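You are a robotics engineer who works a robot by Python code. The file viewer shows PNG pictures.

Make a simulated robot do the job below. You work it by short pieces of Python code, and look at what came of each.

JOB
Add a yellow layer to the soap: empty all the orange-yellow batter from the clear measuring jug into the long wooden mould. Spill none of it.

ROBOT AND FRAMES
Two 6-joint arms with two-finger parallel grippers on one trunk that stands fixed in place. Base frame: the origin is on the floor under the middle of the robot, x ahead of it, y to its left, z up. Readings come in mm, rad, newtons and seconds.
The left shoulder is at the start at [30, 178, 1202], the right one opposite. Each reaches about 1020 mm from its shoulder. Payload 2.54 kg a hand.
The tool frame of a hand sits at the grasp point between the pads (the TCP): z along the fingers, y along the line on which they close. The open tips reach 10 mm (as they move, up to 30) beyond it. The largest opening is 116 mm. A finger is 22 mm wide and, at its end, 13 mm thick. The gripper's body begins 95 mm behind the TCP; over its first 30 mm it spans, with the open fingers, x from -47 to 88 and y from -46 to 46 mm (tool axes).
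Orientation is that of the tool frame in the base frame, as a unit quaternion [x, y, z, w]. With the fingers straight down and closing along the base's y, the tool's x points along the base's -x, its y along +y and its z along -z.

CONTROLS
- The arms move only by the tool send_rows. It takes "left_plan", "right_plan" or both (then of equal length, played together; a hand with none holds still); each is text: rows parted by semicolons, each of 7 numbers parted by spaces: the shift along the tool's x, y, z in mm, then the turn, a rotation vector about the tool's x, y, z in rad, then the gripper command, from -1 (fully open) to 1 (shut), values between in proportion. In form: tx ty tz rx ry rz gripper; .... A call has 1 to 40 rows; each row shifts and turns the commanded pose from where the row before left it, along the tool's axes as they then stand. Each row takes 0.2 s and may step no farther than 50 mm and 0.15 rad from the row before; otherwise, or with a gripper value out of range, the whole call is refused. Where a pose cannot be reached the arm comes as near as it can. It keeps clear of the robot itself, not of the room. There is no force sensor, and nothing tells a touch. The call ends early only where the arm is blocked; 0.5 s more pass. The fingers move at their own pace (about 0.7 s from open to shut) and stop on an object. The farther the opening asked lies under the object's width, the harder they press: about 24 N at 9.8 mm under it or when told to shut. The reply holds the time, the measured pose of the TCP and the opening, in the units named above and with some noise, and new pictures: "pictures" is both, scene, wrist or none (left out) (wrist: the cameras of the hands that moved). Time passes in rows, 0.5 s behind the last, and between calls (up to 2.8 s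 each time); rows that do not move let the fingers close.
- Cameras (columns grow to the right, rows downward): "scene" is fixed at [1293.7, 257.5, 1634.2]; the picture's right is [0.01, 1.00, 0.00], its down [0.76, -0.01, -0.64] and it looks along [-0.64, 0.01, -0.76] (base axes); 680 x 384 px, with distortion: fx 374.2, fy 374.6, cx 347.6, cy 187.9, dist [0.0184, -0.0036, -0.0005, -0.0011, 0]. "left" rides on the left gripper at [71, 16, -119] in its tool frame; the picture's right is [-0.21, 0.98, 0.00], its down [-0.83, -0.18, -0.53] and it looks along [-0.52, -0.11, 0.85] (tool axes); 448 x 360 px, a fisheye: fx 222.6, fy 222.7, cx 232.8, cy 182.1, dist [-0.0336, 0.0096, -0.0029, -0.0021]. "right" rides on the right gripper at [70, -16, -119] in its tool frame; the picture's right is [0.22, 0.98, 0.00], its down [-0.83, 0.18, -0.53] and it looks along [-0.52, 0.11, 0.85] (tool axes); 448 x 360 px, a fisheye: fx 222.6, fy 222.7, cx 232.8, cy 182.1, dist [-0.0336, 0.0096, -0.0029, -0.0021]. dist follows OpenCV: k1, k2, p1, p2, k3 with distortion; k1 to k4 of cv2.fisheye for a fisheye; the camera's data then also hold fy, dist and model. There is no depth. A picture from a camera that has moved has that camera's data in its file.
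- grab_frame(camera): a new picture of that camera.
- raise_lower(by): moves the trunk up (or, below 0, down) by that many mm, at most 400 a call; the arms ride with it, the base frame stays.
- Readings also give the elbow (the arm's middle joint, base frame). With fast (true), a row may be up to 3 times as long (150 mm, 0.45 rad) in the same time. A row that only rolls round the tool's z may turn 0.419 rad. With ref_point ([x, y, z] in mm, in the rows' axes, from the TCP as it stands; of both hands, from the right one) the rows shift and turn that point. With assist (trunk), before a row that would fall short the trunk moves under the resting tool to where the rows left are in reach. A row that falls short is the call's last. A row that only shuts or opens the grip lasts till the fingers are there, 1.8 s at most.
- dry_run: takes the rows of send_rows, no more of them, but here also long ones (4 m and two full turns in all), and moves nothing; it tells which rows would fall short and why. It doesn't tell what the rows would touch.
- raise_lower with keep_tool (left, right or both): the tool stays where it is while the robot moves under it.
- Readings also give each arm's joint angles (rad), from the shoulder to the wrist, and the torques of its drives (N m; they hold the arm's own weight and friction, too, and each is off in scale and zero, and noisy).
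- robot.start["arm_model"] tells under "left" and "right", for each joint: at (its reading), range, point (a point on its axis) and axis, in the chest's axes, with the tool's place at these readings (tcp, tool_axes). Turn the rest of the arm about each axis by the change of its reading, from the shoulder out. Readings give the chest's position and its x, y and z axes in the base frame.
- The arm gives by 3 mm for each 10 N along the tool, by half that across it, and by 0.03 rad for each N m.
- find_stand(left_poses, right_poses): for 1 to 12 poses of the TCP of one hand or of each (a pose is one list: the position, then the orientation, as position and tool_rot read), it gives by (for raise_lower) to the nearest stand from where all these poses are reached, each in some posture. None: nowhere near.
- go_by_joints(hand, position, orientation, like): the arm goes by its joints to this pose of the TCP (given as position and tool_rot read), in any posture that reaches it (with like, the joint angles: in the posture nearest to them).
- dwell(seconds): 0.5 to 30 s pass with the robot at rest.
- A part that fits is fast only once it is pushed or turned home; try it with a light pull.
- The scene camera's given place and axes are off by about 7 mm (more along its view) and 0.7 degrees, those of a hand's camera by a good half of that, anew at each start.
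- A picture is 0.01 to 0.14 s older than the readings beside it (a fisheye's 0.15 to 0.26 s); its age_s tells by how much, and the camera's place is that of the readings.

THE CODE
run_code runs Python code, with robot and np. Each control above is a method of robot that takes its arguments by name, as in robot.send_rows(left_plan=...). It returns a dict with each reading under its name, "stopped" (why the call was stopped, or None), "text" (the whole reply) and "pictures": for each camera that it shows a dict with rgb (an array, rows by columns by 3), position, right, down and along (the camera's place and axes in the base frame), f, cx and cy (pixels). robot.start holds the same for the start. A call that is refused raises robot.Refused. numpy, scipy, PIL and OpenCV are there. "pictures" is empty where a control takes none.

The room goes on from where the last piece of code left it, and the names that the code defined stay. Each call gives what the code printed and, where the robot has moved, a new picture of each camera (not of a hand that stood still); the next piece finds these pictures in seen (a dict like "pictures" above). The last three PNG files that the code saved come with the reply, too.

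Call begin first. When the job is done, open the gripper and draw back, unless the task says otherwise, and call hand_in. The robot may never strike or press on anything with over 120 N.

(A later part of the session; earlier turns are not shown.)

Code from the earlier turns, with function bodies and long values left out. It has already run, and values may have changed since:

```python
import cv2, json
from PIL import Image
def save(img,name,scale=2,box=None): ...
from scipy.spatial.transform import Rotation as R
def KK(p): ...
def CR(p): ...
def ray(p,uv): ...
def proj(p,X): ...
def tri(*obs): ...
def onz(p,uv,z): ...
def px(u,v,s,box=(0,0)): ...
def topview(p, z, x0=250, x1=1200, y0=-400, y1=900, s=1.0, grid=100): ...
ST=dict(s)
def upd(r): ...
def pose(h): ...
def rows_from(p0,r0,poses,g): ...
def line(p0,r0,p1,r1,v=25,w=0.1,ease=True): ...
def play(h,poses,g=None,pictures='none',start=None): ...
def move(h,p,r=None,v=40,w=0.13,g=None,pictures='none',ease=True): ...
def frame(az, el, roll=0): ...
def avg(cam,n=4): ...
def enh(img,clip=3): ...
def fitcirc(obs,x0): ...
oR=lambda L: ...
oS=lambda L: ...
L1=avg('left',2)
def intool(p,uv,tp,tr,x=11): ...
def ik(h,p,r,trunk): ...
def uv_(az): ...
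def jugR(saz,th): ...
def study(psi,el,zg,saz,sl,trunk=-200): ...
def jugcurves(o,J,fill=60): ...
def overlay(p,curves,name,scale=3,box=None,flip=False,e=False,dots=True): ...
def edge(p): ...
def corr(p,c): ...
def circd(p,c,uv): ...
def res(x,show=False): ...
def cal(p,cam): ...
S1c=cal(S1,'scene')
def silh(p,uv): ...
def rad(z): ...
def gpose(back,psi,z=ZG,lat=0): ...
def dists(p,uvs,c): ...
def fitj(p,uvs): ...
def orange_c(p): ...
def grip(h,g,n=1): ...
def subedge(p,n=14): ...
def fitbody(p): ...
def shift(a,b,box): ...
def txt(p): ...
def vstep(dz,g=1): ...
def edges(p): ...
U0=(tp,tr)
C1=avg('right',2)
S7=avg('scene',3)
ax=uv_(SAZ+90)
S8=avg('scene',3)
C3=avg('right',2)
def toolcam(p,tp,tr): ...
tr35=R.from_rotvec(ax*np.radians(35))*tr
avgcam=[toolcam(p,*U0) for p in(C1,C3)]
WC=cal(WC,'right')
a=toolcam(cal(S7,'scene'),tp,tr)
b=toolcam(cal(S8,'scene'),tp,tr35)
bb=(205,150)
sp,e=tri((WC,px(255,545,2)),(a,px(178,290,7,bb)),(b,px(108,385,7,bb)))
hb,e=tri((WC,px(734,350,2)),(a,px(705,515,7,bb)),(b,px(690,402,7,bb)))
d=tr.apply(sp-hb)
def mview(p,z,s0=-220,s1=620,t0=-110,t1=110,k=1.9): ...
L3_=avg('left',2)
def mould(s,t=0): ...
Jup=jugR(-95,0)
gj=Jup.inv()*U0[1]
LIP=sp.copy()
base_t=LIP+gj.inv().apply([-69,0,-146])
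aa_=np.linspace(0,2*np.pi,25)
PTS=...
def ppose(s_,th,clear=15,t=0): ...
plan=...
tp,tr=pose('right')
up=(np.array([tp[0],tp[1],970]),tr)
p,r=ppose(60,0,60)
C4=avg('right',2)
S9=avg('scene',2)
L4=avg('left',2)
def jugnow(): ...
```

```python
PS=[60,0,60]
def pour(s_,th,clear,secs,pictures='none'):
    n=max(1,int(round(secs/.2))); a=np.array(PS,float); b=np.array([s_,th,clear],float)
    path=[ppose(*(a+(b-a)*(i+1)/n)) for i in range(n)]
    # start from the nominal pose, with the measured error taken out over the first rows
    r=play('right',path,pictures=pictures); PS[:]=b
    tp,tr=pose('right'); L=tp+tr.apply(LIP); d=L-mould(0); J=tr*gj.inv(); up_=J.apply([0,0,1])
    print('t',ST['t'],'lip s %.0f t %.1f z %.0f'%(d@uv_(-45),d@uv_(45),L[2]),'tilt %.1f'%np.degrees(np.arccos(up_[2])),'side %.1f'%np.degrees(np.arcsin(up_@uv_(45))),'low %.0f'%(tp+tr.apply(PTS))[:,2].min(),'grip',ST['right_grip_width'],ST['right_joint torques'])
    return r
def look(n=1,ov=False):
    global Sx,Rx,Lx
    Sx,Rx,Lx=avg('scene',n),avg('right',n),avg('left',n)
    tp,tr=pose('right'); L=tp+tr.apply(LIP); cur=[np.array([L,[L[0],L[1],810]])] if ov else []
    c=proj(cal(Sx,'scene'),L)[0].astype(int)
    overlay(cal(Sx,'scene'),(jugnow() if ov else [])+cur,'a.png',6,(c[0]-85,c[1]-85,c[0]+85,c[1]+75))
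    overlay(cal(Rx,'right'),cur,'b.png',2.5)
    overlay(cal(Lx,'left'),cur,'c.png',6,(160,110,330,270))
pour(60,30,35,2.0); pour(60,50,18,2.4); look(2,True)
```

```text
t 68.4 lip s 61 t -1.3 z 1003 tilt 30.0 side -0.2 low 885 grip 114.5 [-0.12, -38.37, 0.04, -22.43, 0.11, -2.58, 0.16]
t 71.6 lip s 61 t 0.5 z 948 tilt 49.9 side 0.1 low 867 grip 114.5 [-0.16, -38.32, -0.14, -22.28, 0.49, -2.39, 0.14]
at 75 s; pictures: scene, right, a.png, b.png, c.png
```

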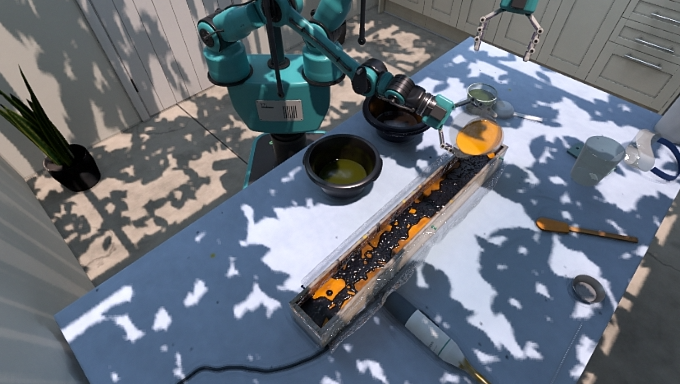

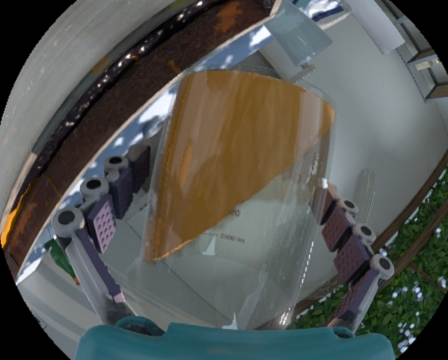

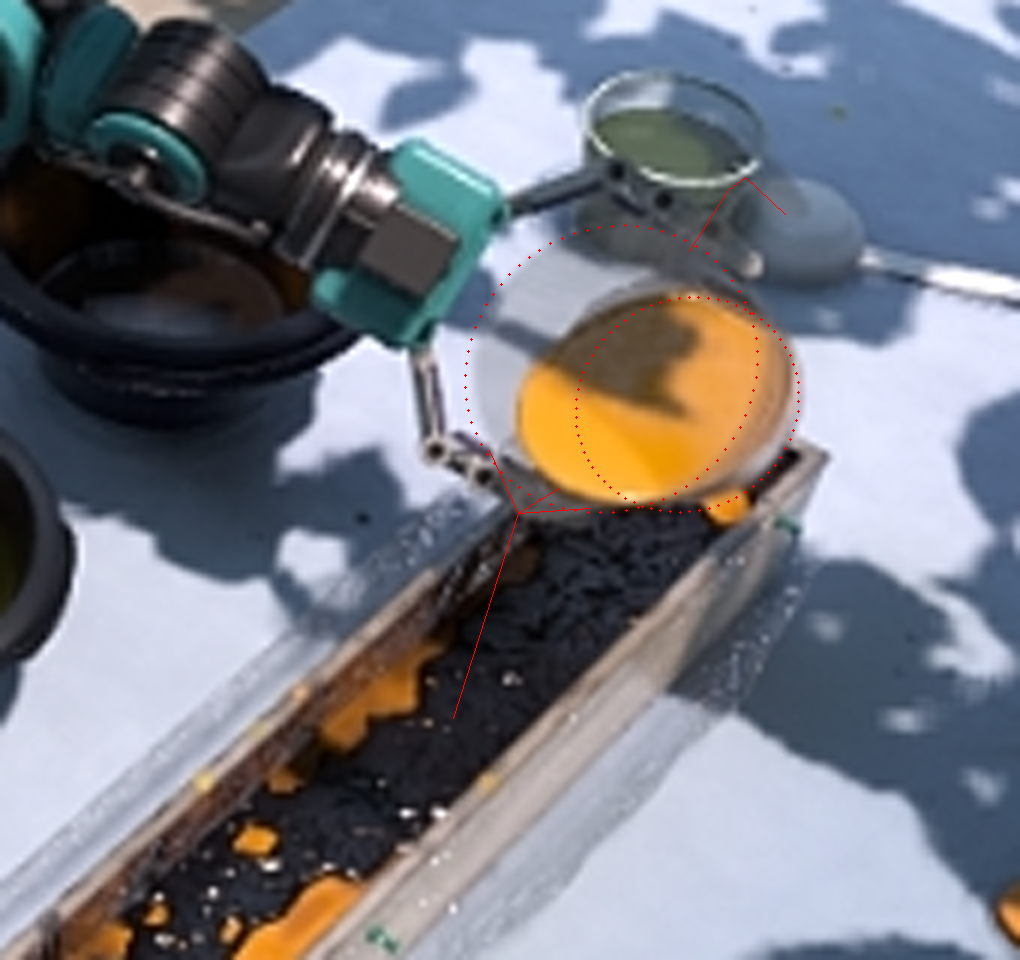

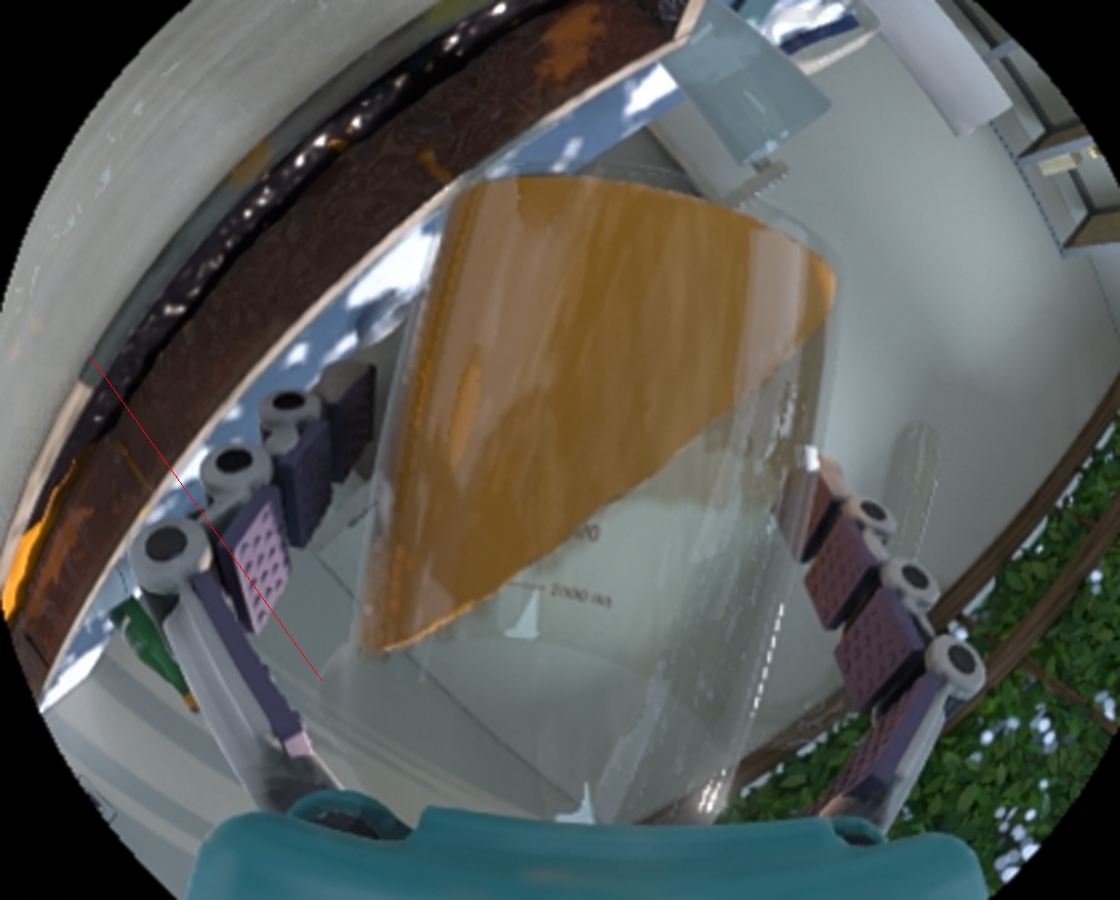

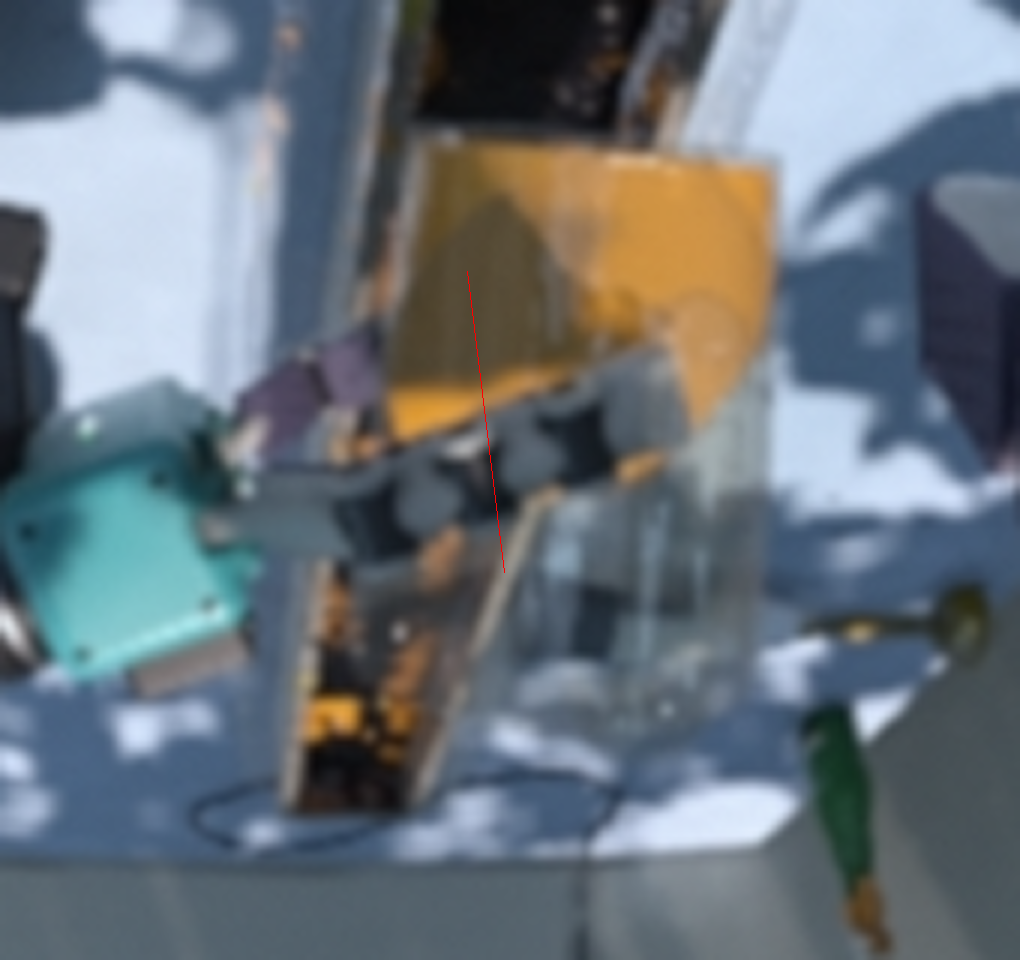

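```python
pour(75,63,15,2.6); upd(robot.dwell(seconds=0.6)); look(1)
```

```text
t 78.2 lip s 73 t 1.2 z 915 tilt 63.2 side -0.0 low 865 grip 114.5 [0.23, -37.22, -0.33, -21.18, 0.94, -2.08, 0.02]
at 81 s; pictures: scene, right, a.png, b.png, c.png
```

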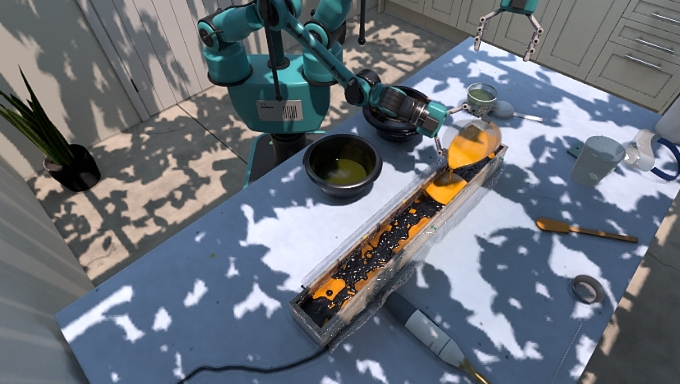

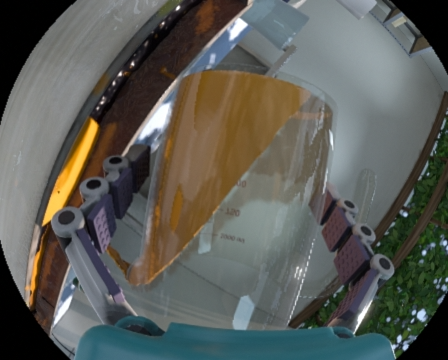

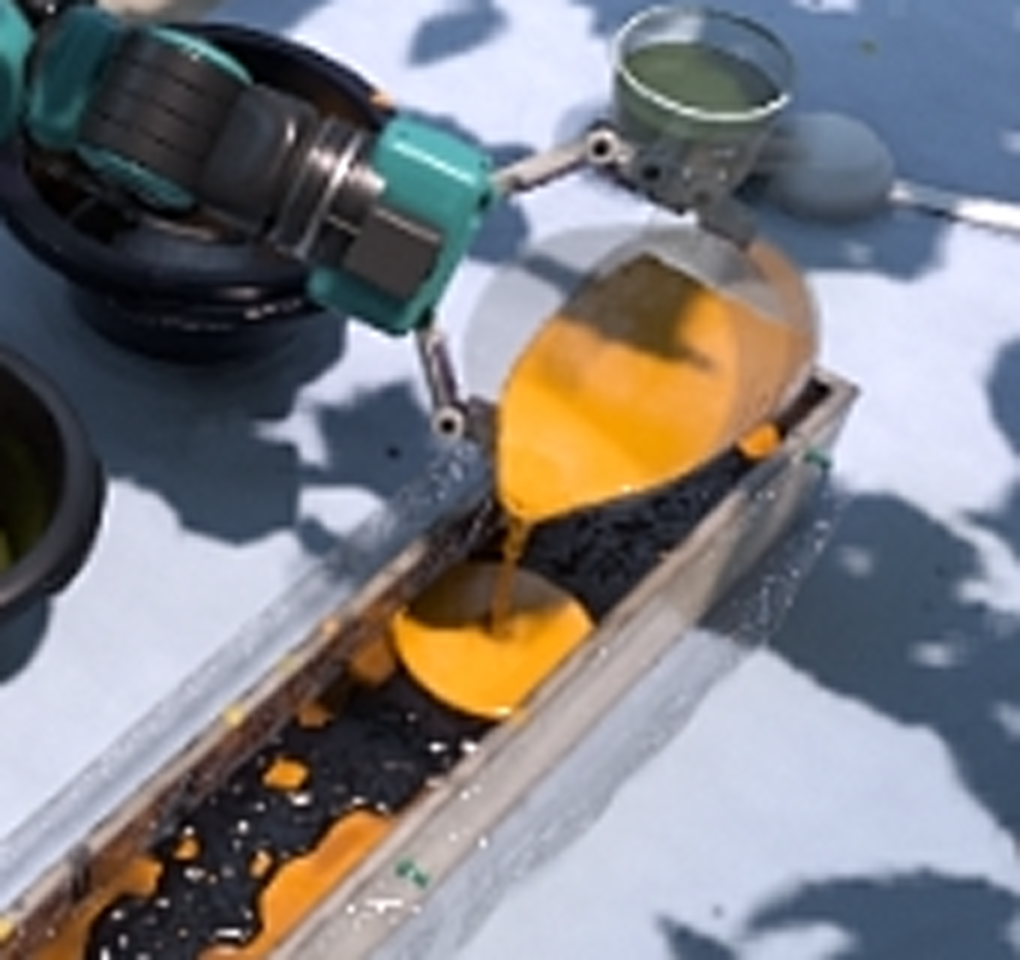

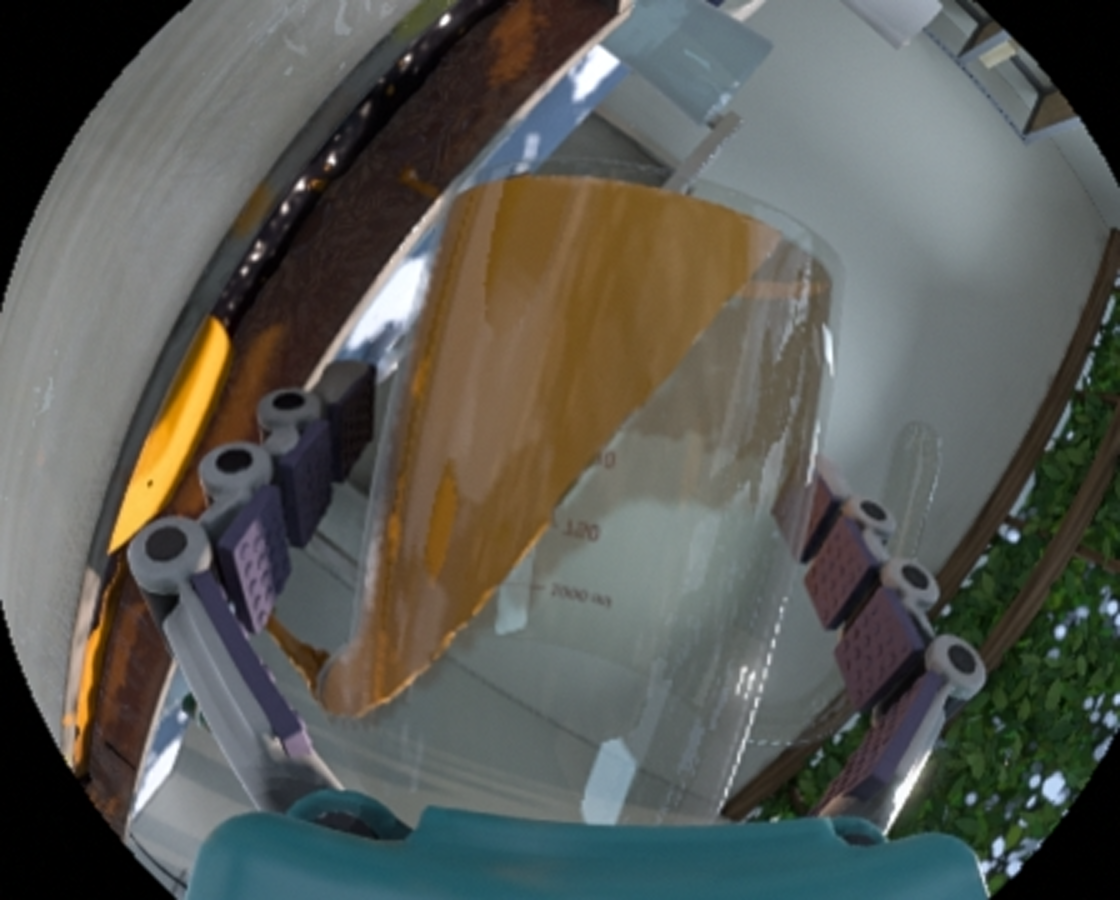

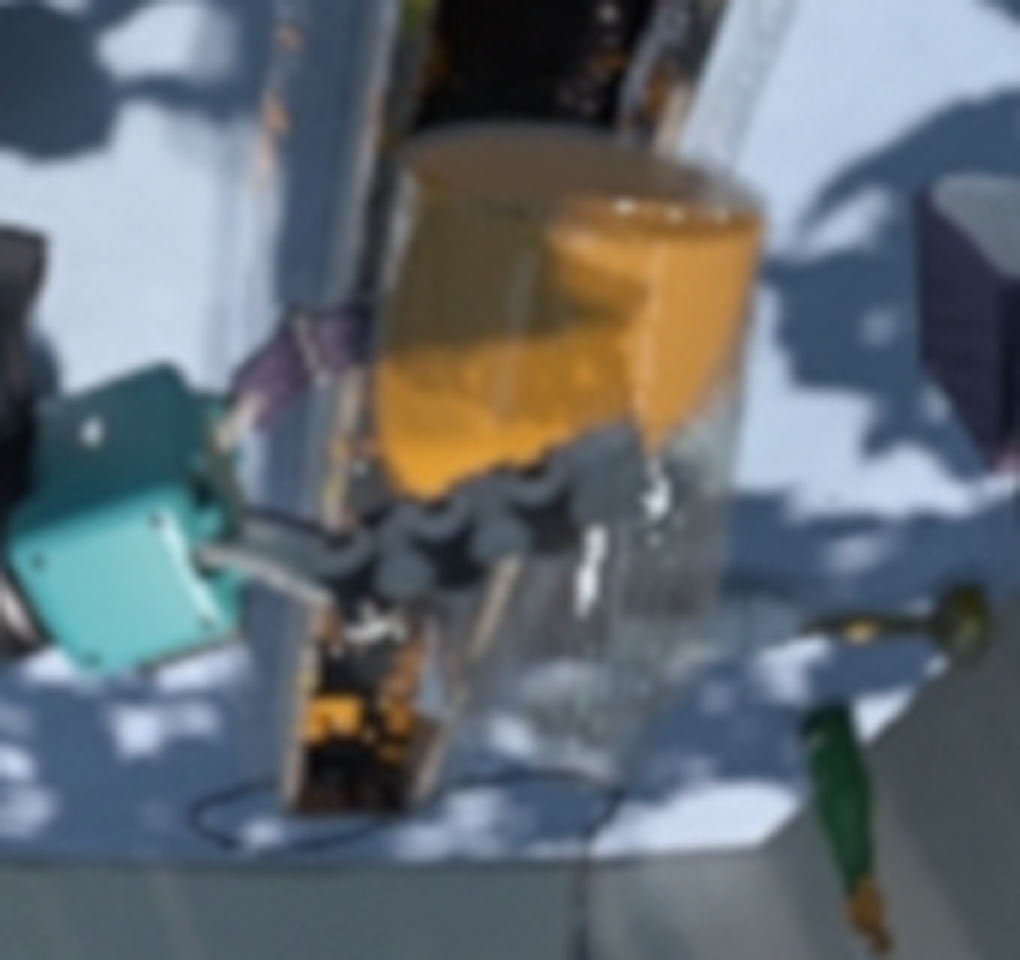

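```python
def head(s_): return float(np.interp(s_,[-100,75,230,490],[-30,-45,-45,-66]))
def ppose(s_,th,clear=15,t=0):
    r=jugR(head(s_),th)*gj; low=r.apply(PTS-LIP)[:,2].min()
    L=mould(s_,t)+[0,0,850+clear-low]; return L-r.apply(LIP),r
plan=[(0,66,15),(-90,69,15),(20,68,15),(150,69,15),(250,75,15),(350,81,15),(430,87,15),(470,95,16),(470,110,18),(470,125,20),(470,135,20)]
for s_,th,c in plan:
    p,r=ppose(s_,th,c); k=ik('right',p,r,-235); print(s_,th,'lip',(p+r.apply(LIP)).round(),'w',k['w'].round(),round(k['D']),k.get('q'))
move('left',[310,630,1190],v=45)
print(robot.dry_run(right_plan=';'.join(rows_from(*pose('right'),[ppose(*a) for a in plan],1)))['text'])
```

```text
0 66 lip [587. 587. 911.] w [421. 419. 983.] 614 [0.992 1.119 2.009 0.925 0.312 0.248]
-90 69 lip [523. 651. 906.] w [384. 460. 980.] 630 [1.064 1.18  1.953 1.081 0.363 0.138]
20 68 lip [601. 573. 908.] w [432. 409. 981.] 611 [0.97  1.113 2.022 0.952 0.303 0.255]
150 69 lip [693. 481. 906.] w [512. 330. 980.] 600 [0.812 1.081 2.06  1.087 0.367 0.132]
250 75 lip [764. 410. 898.] w [584. 259. 973.] 605 [0.668 1.108 2.055 1.282 0.475 0.032]
350 81 lip [834. 340. 889.] w [639. 209. 965.] 622 [0.565 1.174 2.009 1.353 0.441 0.07 ]
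430 87 lip [891. 283. 880.] w [686. 168. 956.] 642 [0.485 1.265 1.938 1.437 0.409 0.092]
470 95 lip [919. 255. 870.] w [713. 142. 946.] 655 [0.438 1.339 1.89  1.571 0.4   0.099]
470 110 lip [919. 255. 868.] w [721. 125. 938.] 655 [0.412 1.356 1.898 1.813 0.425 0.121]
470 125 lip [919. 255. 870.] w [729. 109. 929.] 657 [0.39  1.375 1.904 2.033 0.441 0.166]
470 135 lip [919. 255. 870.] w [733. 101. 920.] 658 [0.377 1.396 1.911 2.174 0.447 0.203]
left at [ 308.7  631.6 1190.1] err [-1.3  1.6  0.1] rot err 0.003 grip 115.9 q [1.194, 0.344, 0.0, 1.196, 0.382, 1.59, -1.623] t 86.1
every row is in reach
at 87 s; pictures: scene, left
```

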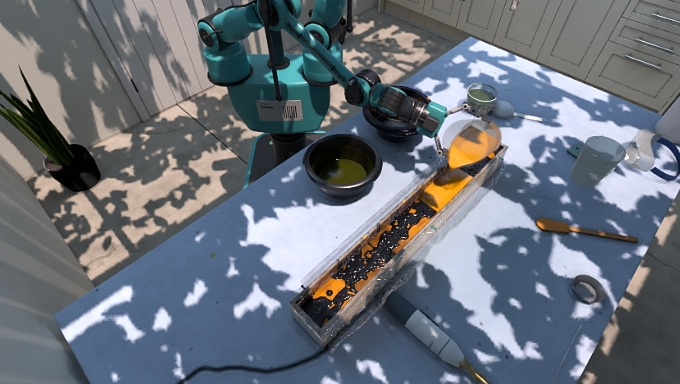

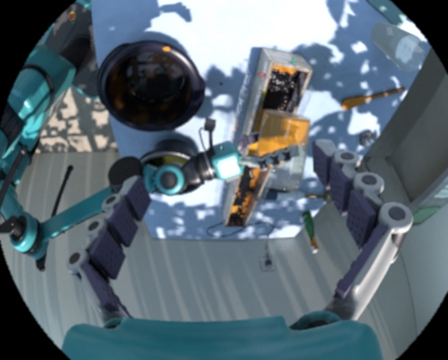

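```python
def sweep(keys):
    path=[]; a=np.array(PS,float)
    for s_,th,c,secs in keys:
        b=np.array([s_,th,c],float); n=max(1,int(round(secs/.2)))
        path+=[ppose(*(a+(b-a)*(i+1)/n)) for i in range(n)]; a=b
    r=play('right',path); PS[:]=a
    tp,tr=pose('right'); L=tp+tr.apply(LIP); d=L-mould(0); J=tr*gj.inv(); up_=J.apply([0,0,1])
    print('t',ST['t'],'lip s %.0f t %.1f z %.0f'%(d@uv_(-45),d@uv_(45),L[2]),'tilt %.1f'%np.degrees(np.arccos(up_[2])),'low %.0f'%(tp+tr.apply(PTS))[:,2].min(),'grip',ST['right_grip_width'],ST['right_joint torques'])
def look(n=1):
    global Sx,Rx,Lx
    Sx,Rx,Lx=avg('scene',n),avg('right',n),avg('left',n)
    tp,tr=pose('right'); L=tp+tr.apply(LIP)
    c=proj(cal(Sx,'scene'),L)[0].astype(int); c[1]=min(c[1],300)
    overlay(cal(Sx,'scene'),[],'a.png',5,(c[0]-100,c[1]-95,c[0]+100,c[1]+80))
    save(Rx['rgb'],'b.png',2)
sweep([(10,65,15,1.4),(-90,69,15,2.8),(-90,69,15,0.6)]); look()
```

```text
t 95.2 lip s -88 t -2.7 z 907 tilt 69.0 low 866 grip 114.5 [-0.35, -38.58, 0.48, -21.35, 1.22, -1.32, 0.1]
at 97 s; pictures: scene, right, a.png, b.png
```

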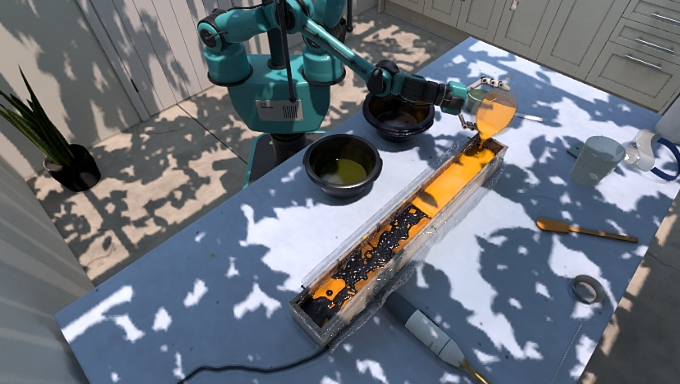

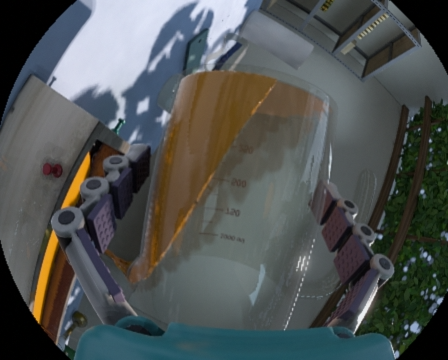

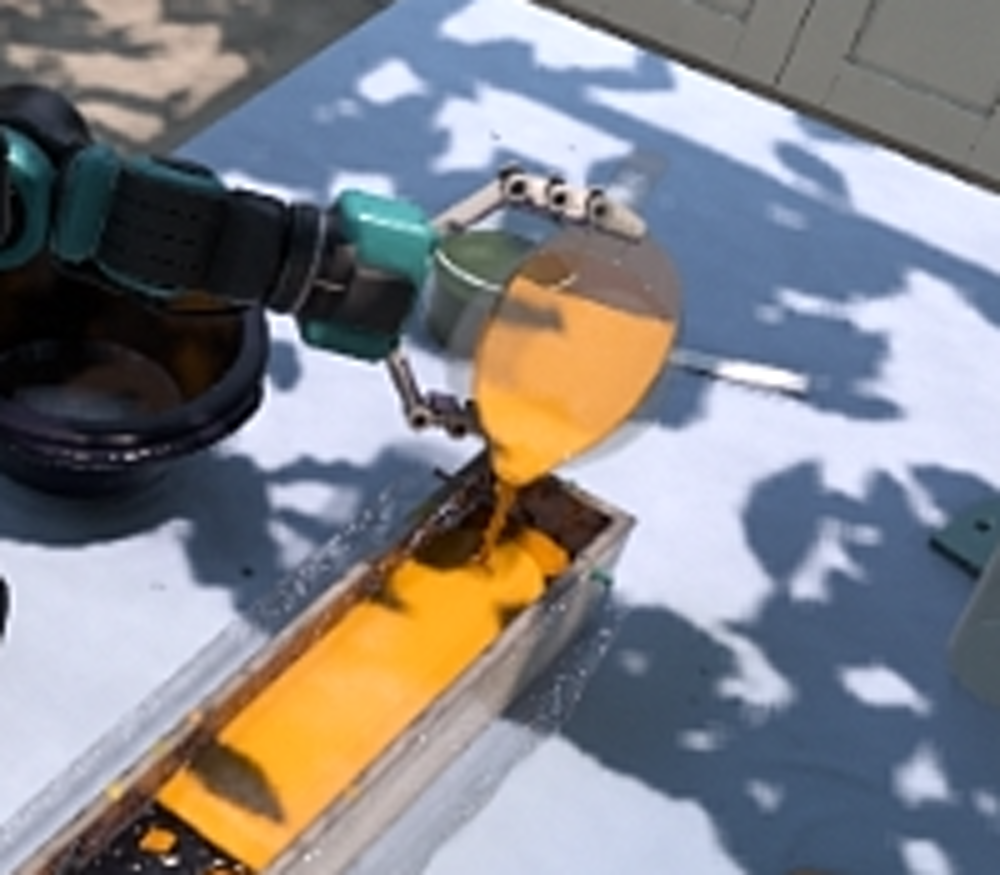

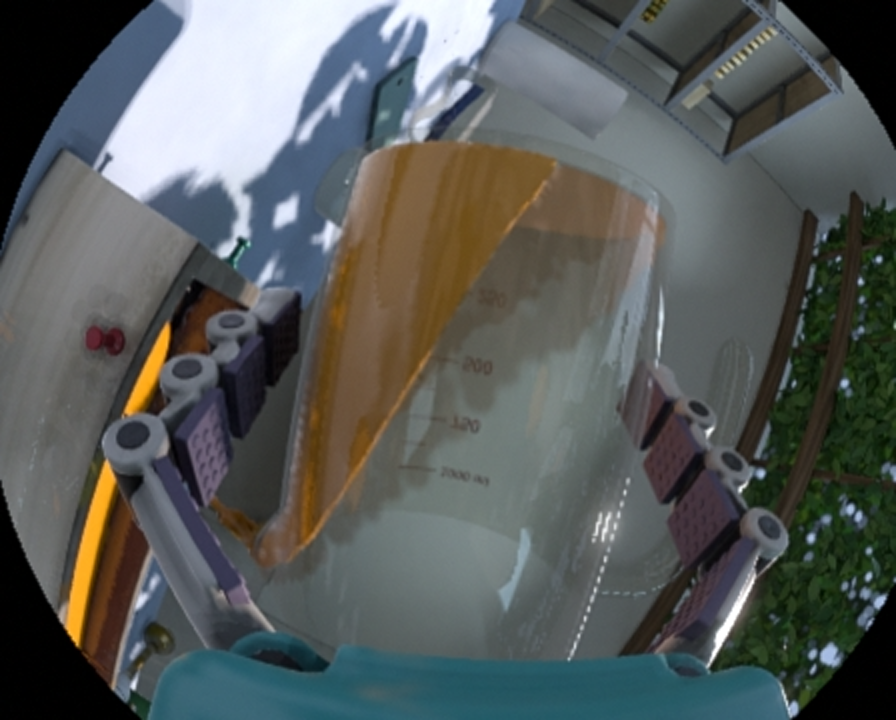

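```python
sweep([(-70,68,15,0.6),(200,68,15,3.6),(260,72,15,1.4),(340,77,15,2.0)]); sweep([(410,82,15,2.0),(465,87,15,2.0),(470,90,15,1.0)]); look()
```

```text
t 108.8 lip s 339 t 0.0 z 896 tilt 76.8 low 866 grip 114.5 [-0.26, -37.32, -0.18, -20.85, 1.43, -1.01, 0.12]
t 114.7 lip s 471 t 2.0 z 876 tilt 90.0 low 866 grip 114.5 [0.28, -39.09, -0.03, -20.9, 1.28, -0.56, 0.03]
at 117 s; pictures: scene, right, a.png, b.png
```

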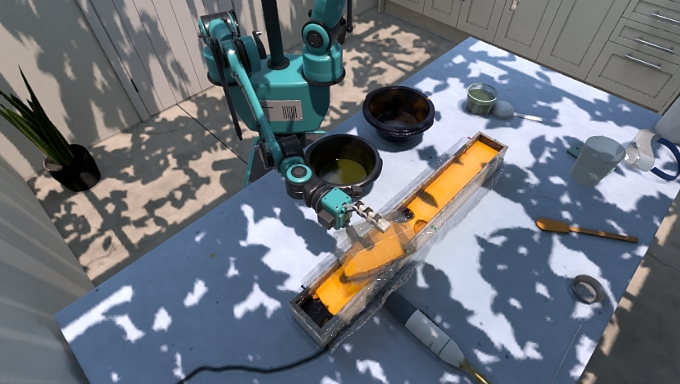

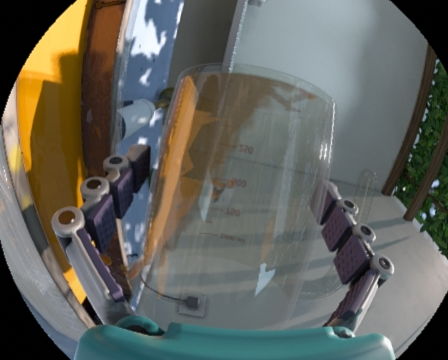

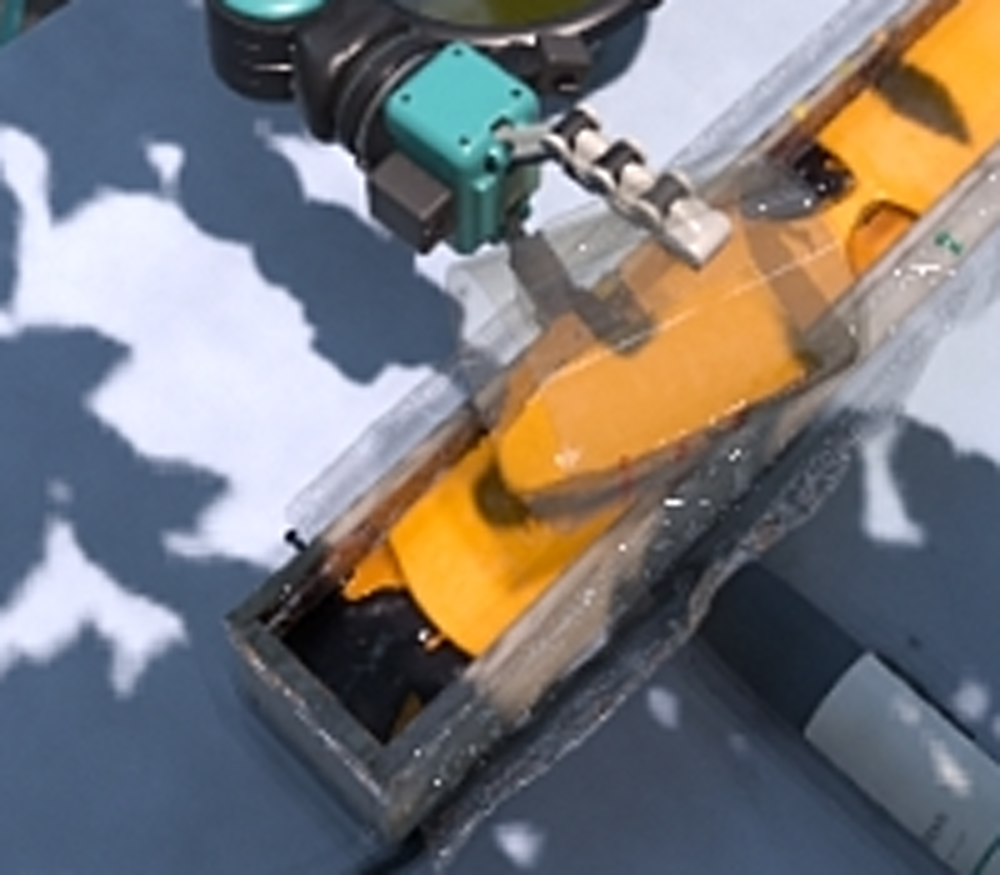

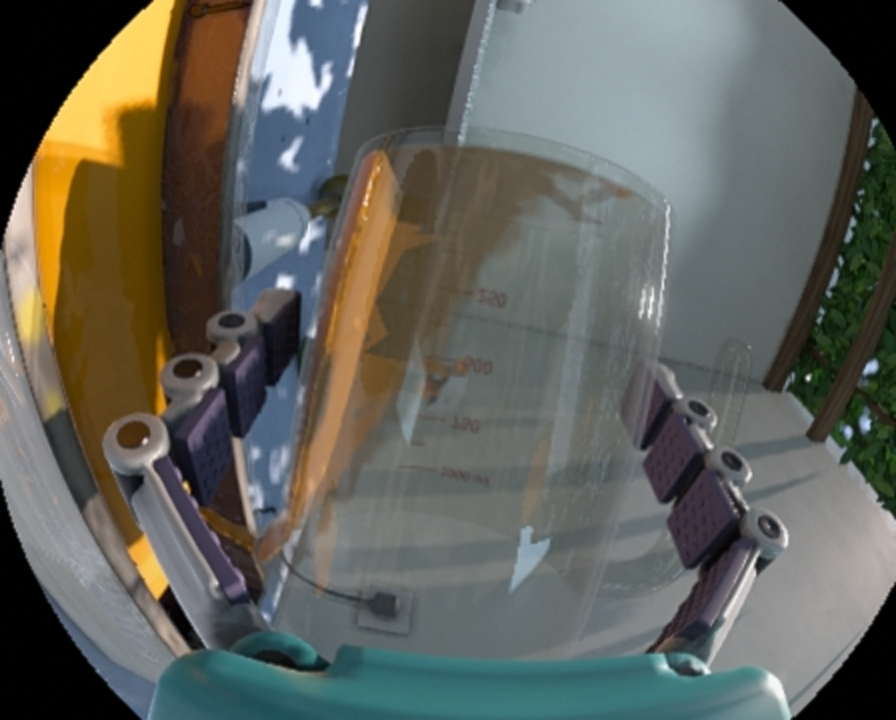

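```python
def head(s_): return float(np.interp(s_,[-100,75,230,470,500],[-30,-45,-45,-64.4,-70]))
plan=[(500,97,16),(500,110,18),(500,125,20),(500,135,22)]
for s_,th,c in plan:
    p,r=ppose(s_,th,c); k=ik('right',p,r,-235); print(s_,th,'lip',(p+r.apply(LIP)).round(),'w',k['w'].round(),round(k['D']),k.get('q'))
dr=robot.dry_run(right_plan=';'.join(rows_from(*pose('right'),[ppose(*a) for a in plan],1)))['text']; print(dr)
if 'every row' in dr:
    sweep([(500,97,16,1.6),(500,110,18,2.0),(500,125,20,2.0)]); upd(robot.dwell(seconds=6)); look(2)
```

```text
500 97 lip [941. 233. 868.] w [725. 139. 943.] 664 [0.428 1.399 1.831 1.614 0.313 0.09 ]
500 110 lip [941. 233. 868.] w [731. 123. 938.] 664 [0.406 1.402 1.846 1.875 0.336 0.054]
500 125 lip [941. 233. 870.] w [737. 107. 929.] 663 [0.384 1.413 1.861 2.14  0.361 0.05 ]
500 135 lip [941. 233. 872.] w [740.  98. 922.] 663 [0.371 1.425 1.871 2.305 0.374 0.06 ]
every row is in reach
t 126.6 lip s 499 t -0.2 z 869 tilt 124.9 low 869 grip 114.5 [0.21, -38.63, 0.06, -20.82, 1.02, 0.22, 0.12]
at 133 s; pictures: scene, right, a.png, b.png
```

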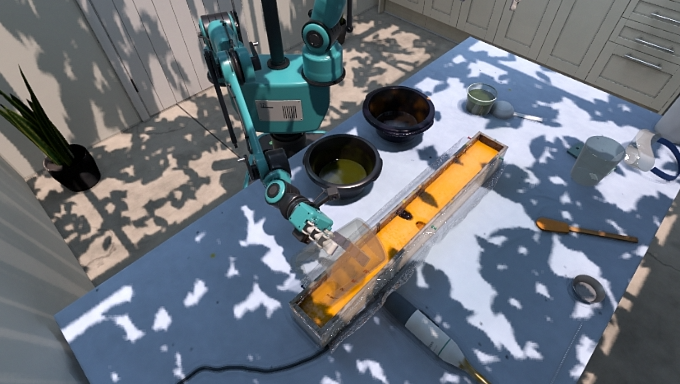

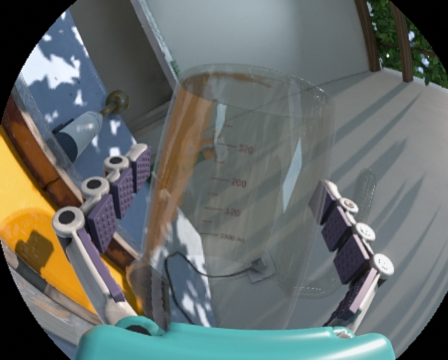

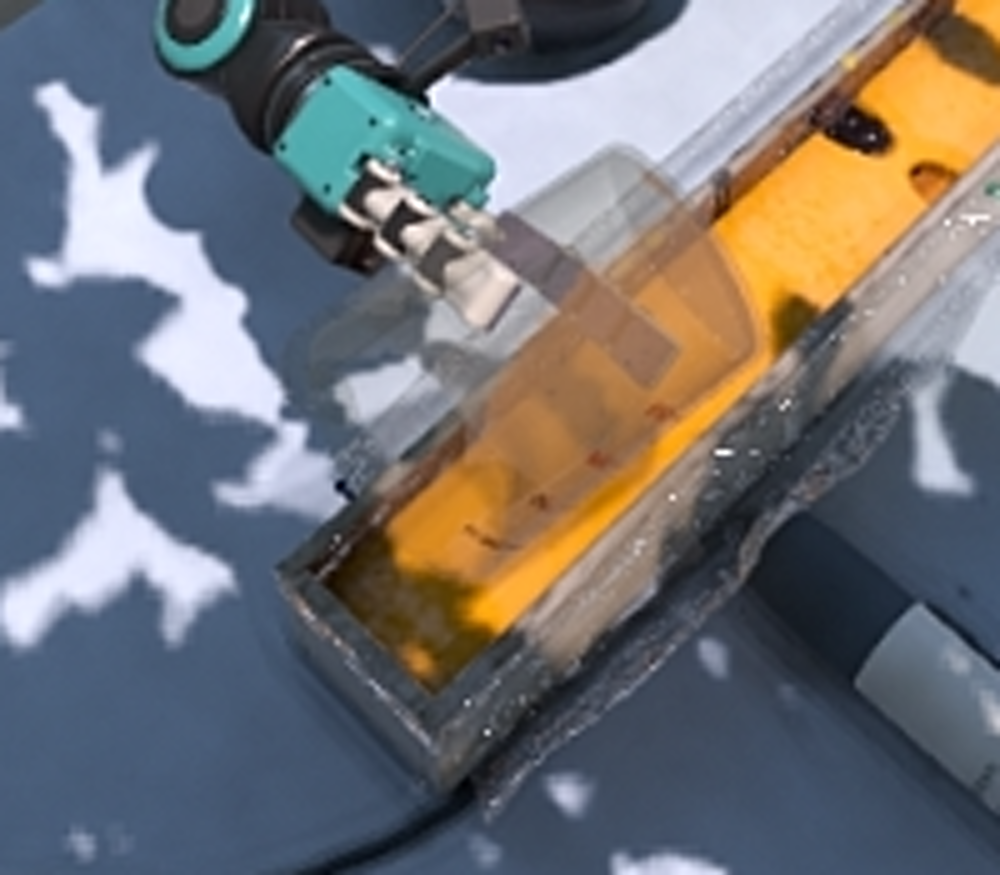

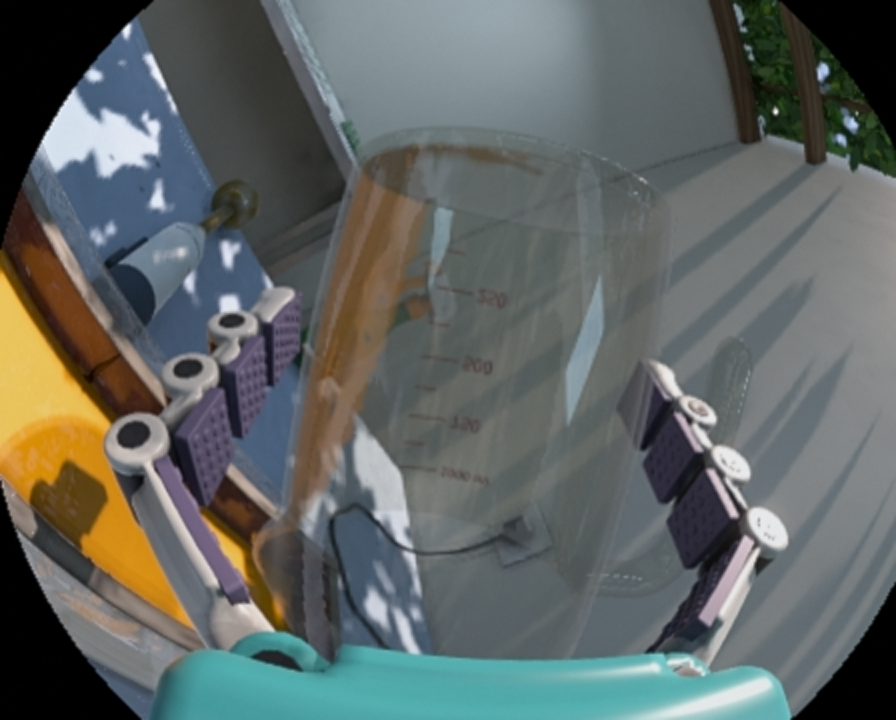

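```python
sweep([(495,133,22,1.6)]); upd(robot.dwell(seconds=15)); Ra=avg('right',3); upd(robot.dwell(seconds=15)); look(3)
save(np.concatenate([Ra['rgb'][40:330,90:350],Rx['rgb'][40:330,90:350]],1),'c.png',3)
```

```text
t 135.2 lip s 495 t -1.6 z 873 tilt 133.3 low 873 grip 114.5 [-0.21, -39.05, -0.27, -20.48, 0.86, 0.34, 0.09]
at 166 s; pictures: scene, right, a.png, b.png, c.png
```

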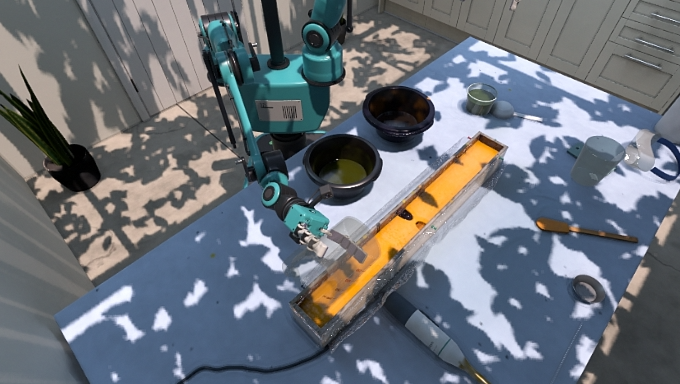

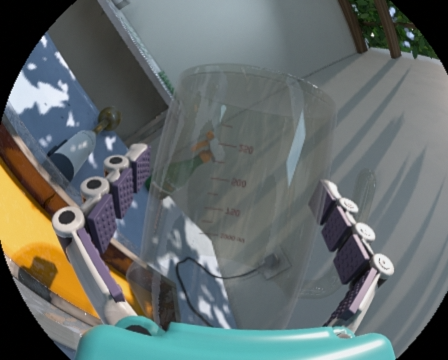

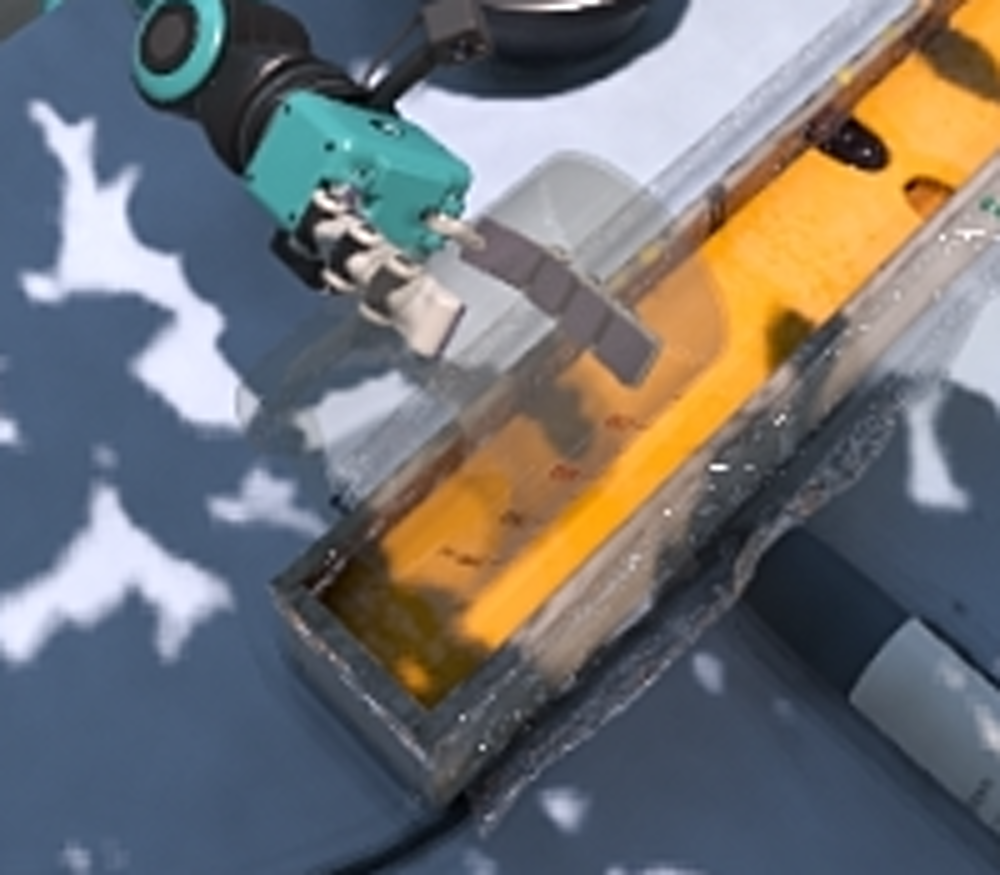

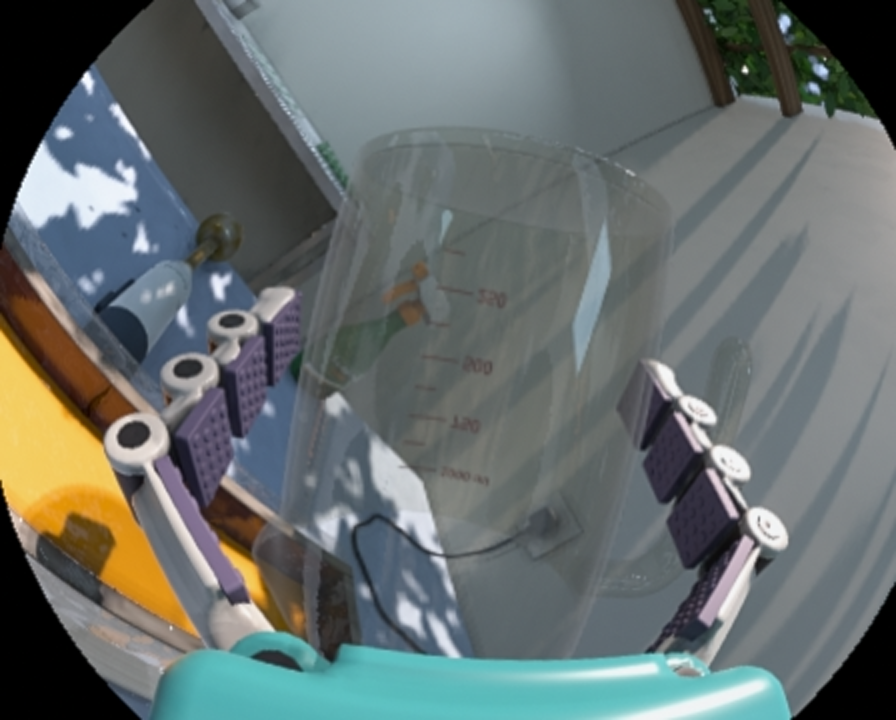

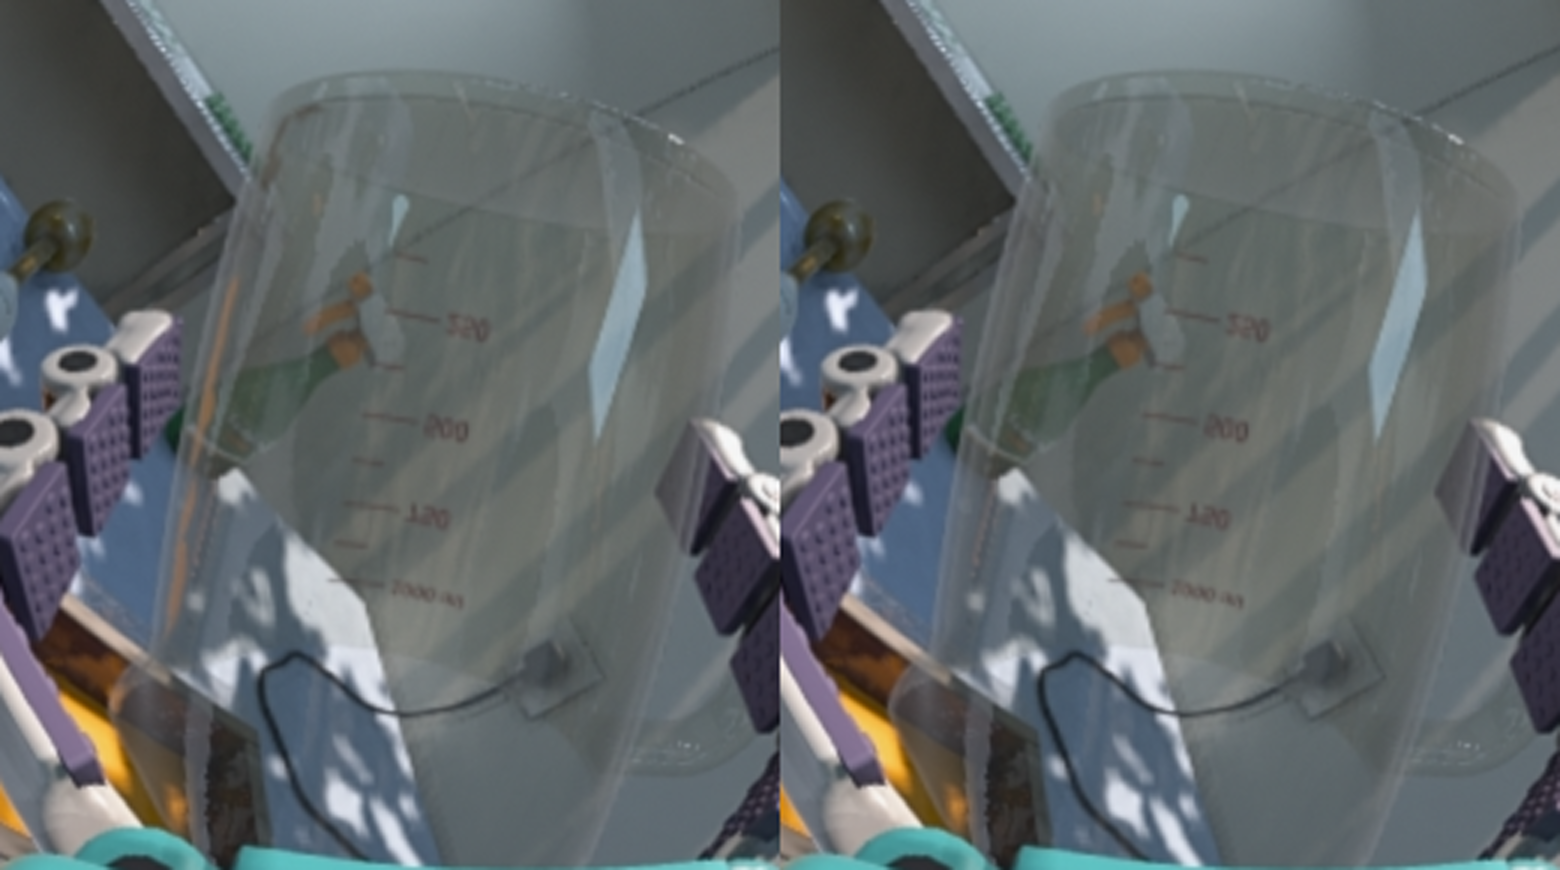

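```python
dr=robot.dry_run(right_plan=';'.join(rows_from(*pose('right'),[ppose(*a) for a in[(480,110,22),(450,90,22),(430,60,25),(420,30,35),(420,0,55)]],1)))['text']; print(dr)
sweep([(480,110,22,1.6),(450,90,22,1.6),(430,60,25,2.0)]); sweep([(420,30,35,1.8),(420,0,55,1.8)]); upd(robot.dwell(seconds=2)); look(2)
```

```text
every row is in reach
t 171.2 lip s 429 t 0.9 z 931 tilt 59.9 low 873 grip 114.5 [0.01, -38.22, -0.18, -21.02, 0.78, -1.33, -0.02]
t 175.7 lip s 421 t -0.3 z 1051 tilt 0.2 low 905 grip 114.5 [-0.84, -38.01, -0.24, -21.43, 0.0, -1.84, 0.06]
at 178 s; pictures: scene, right, a.png, b.png
```

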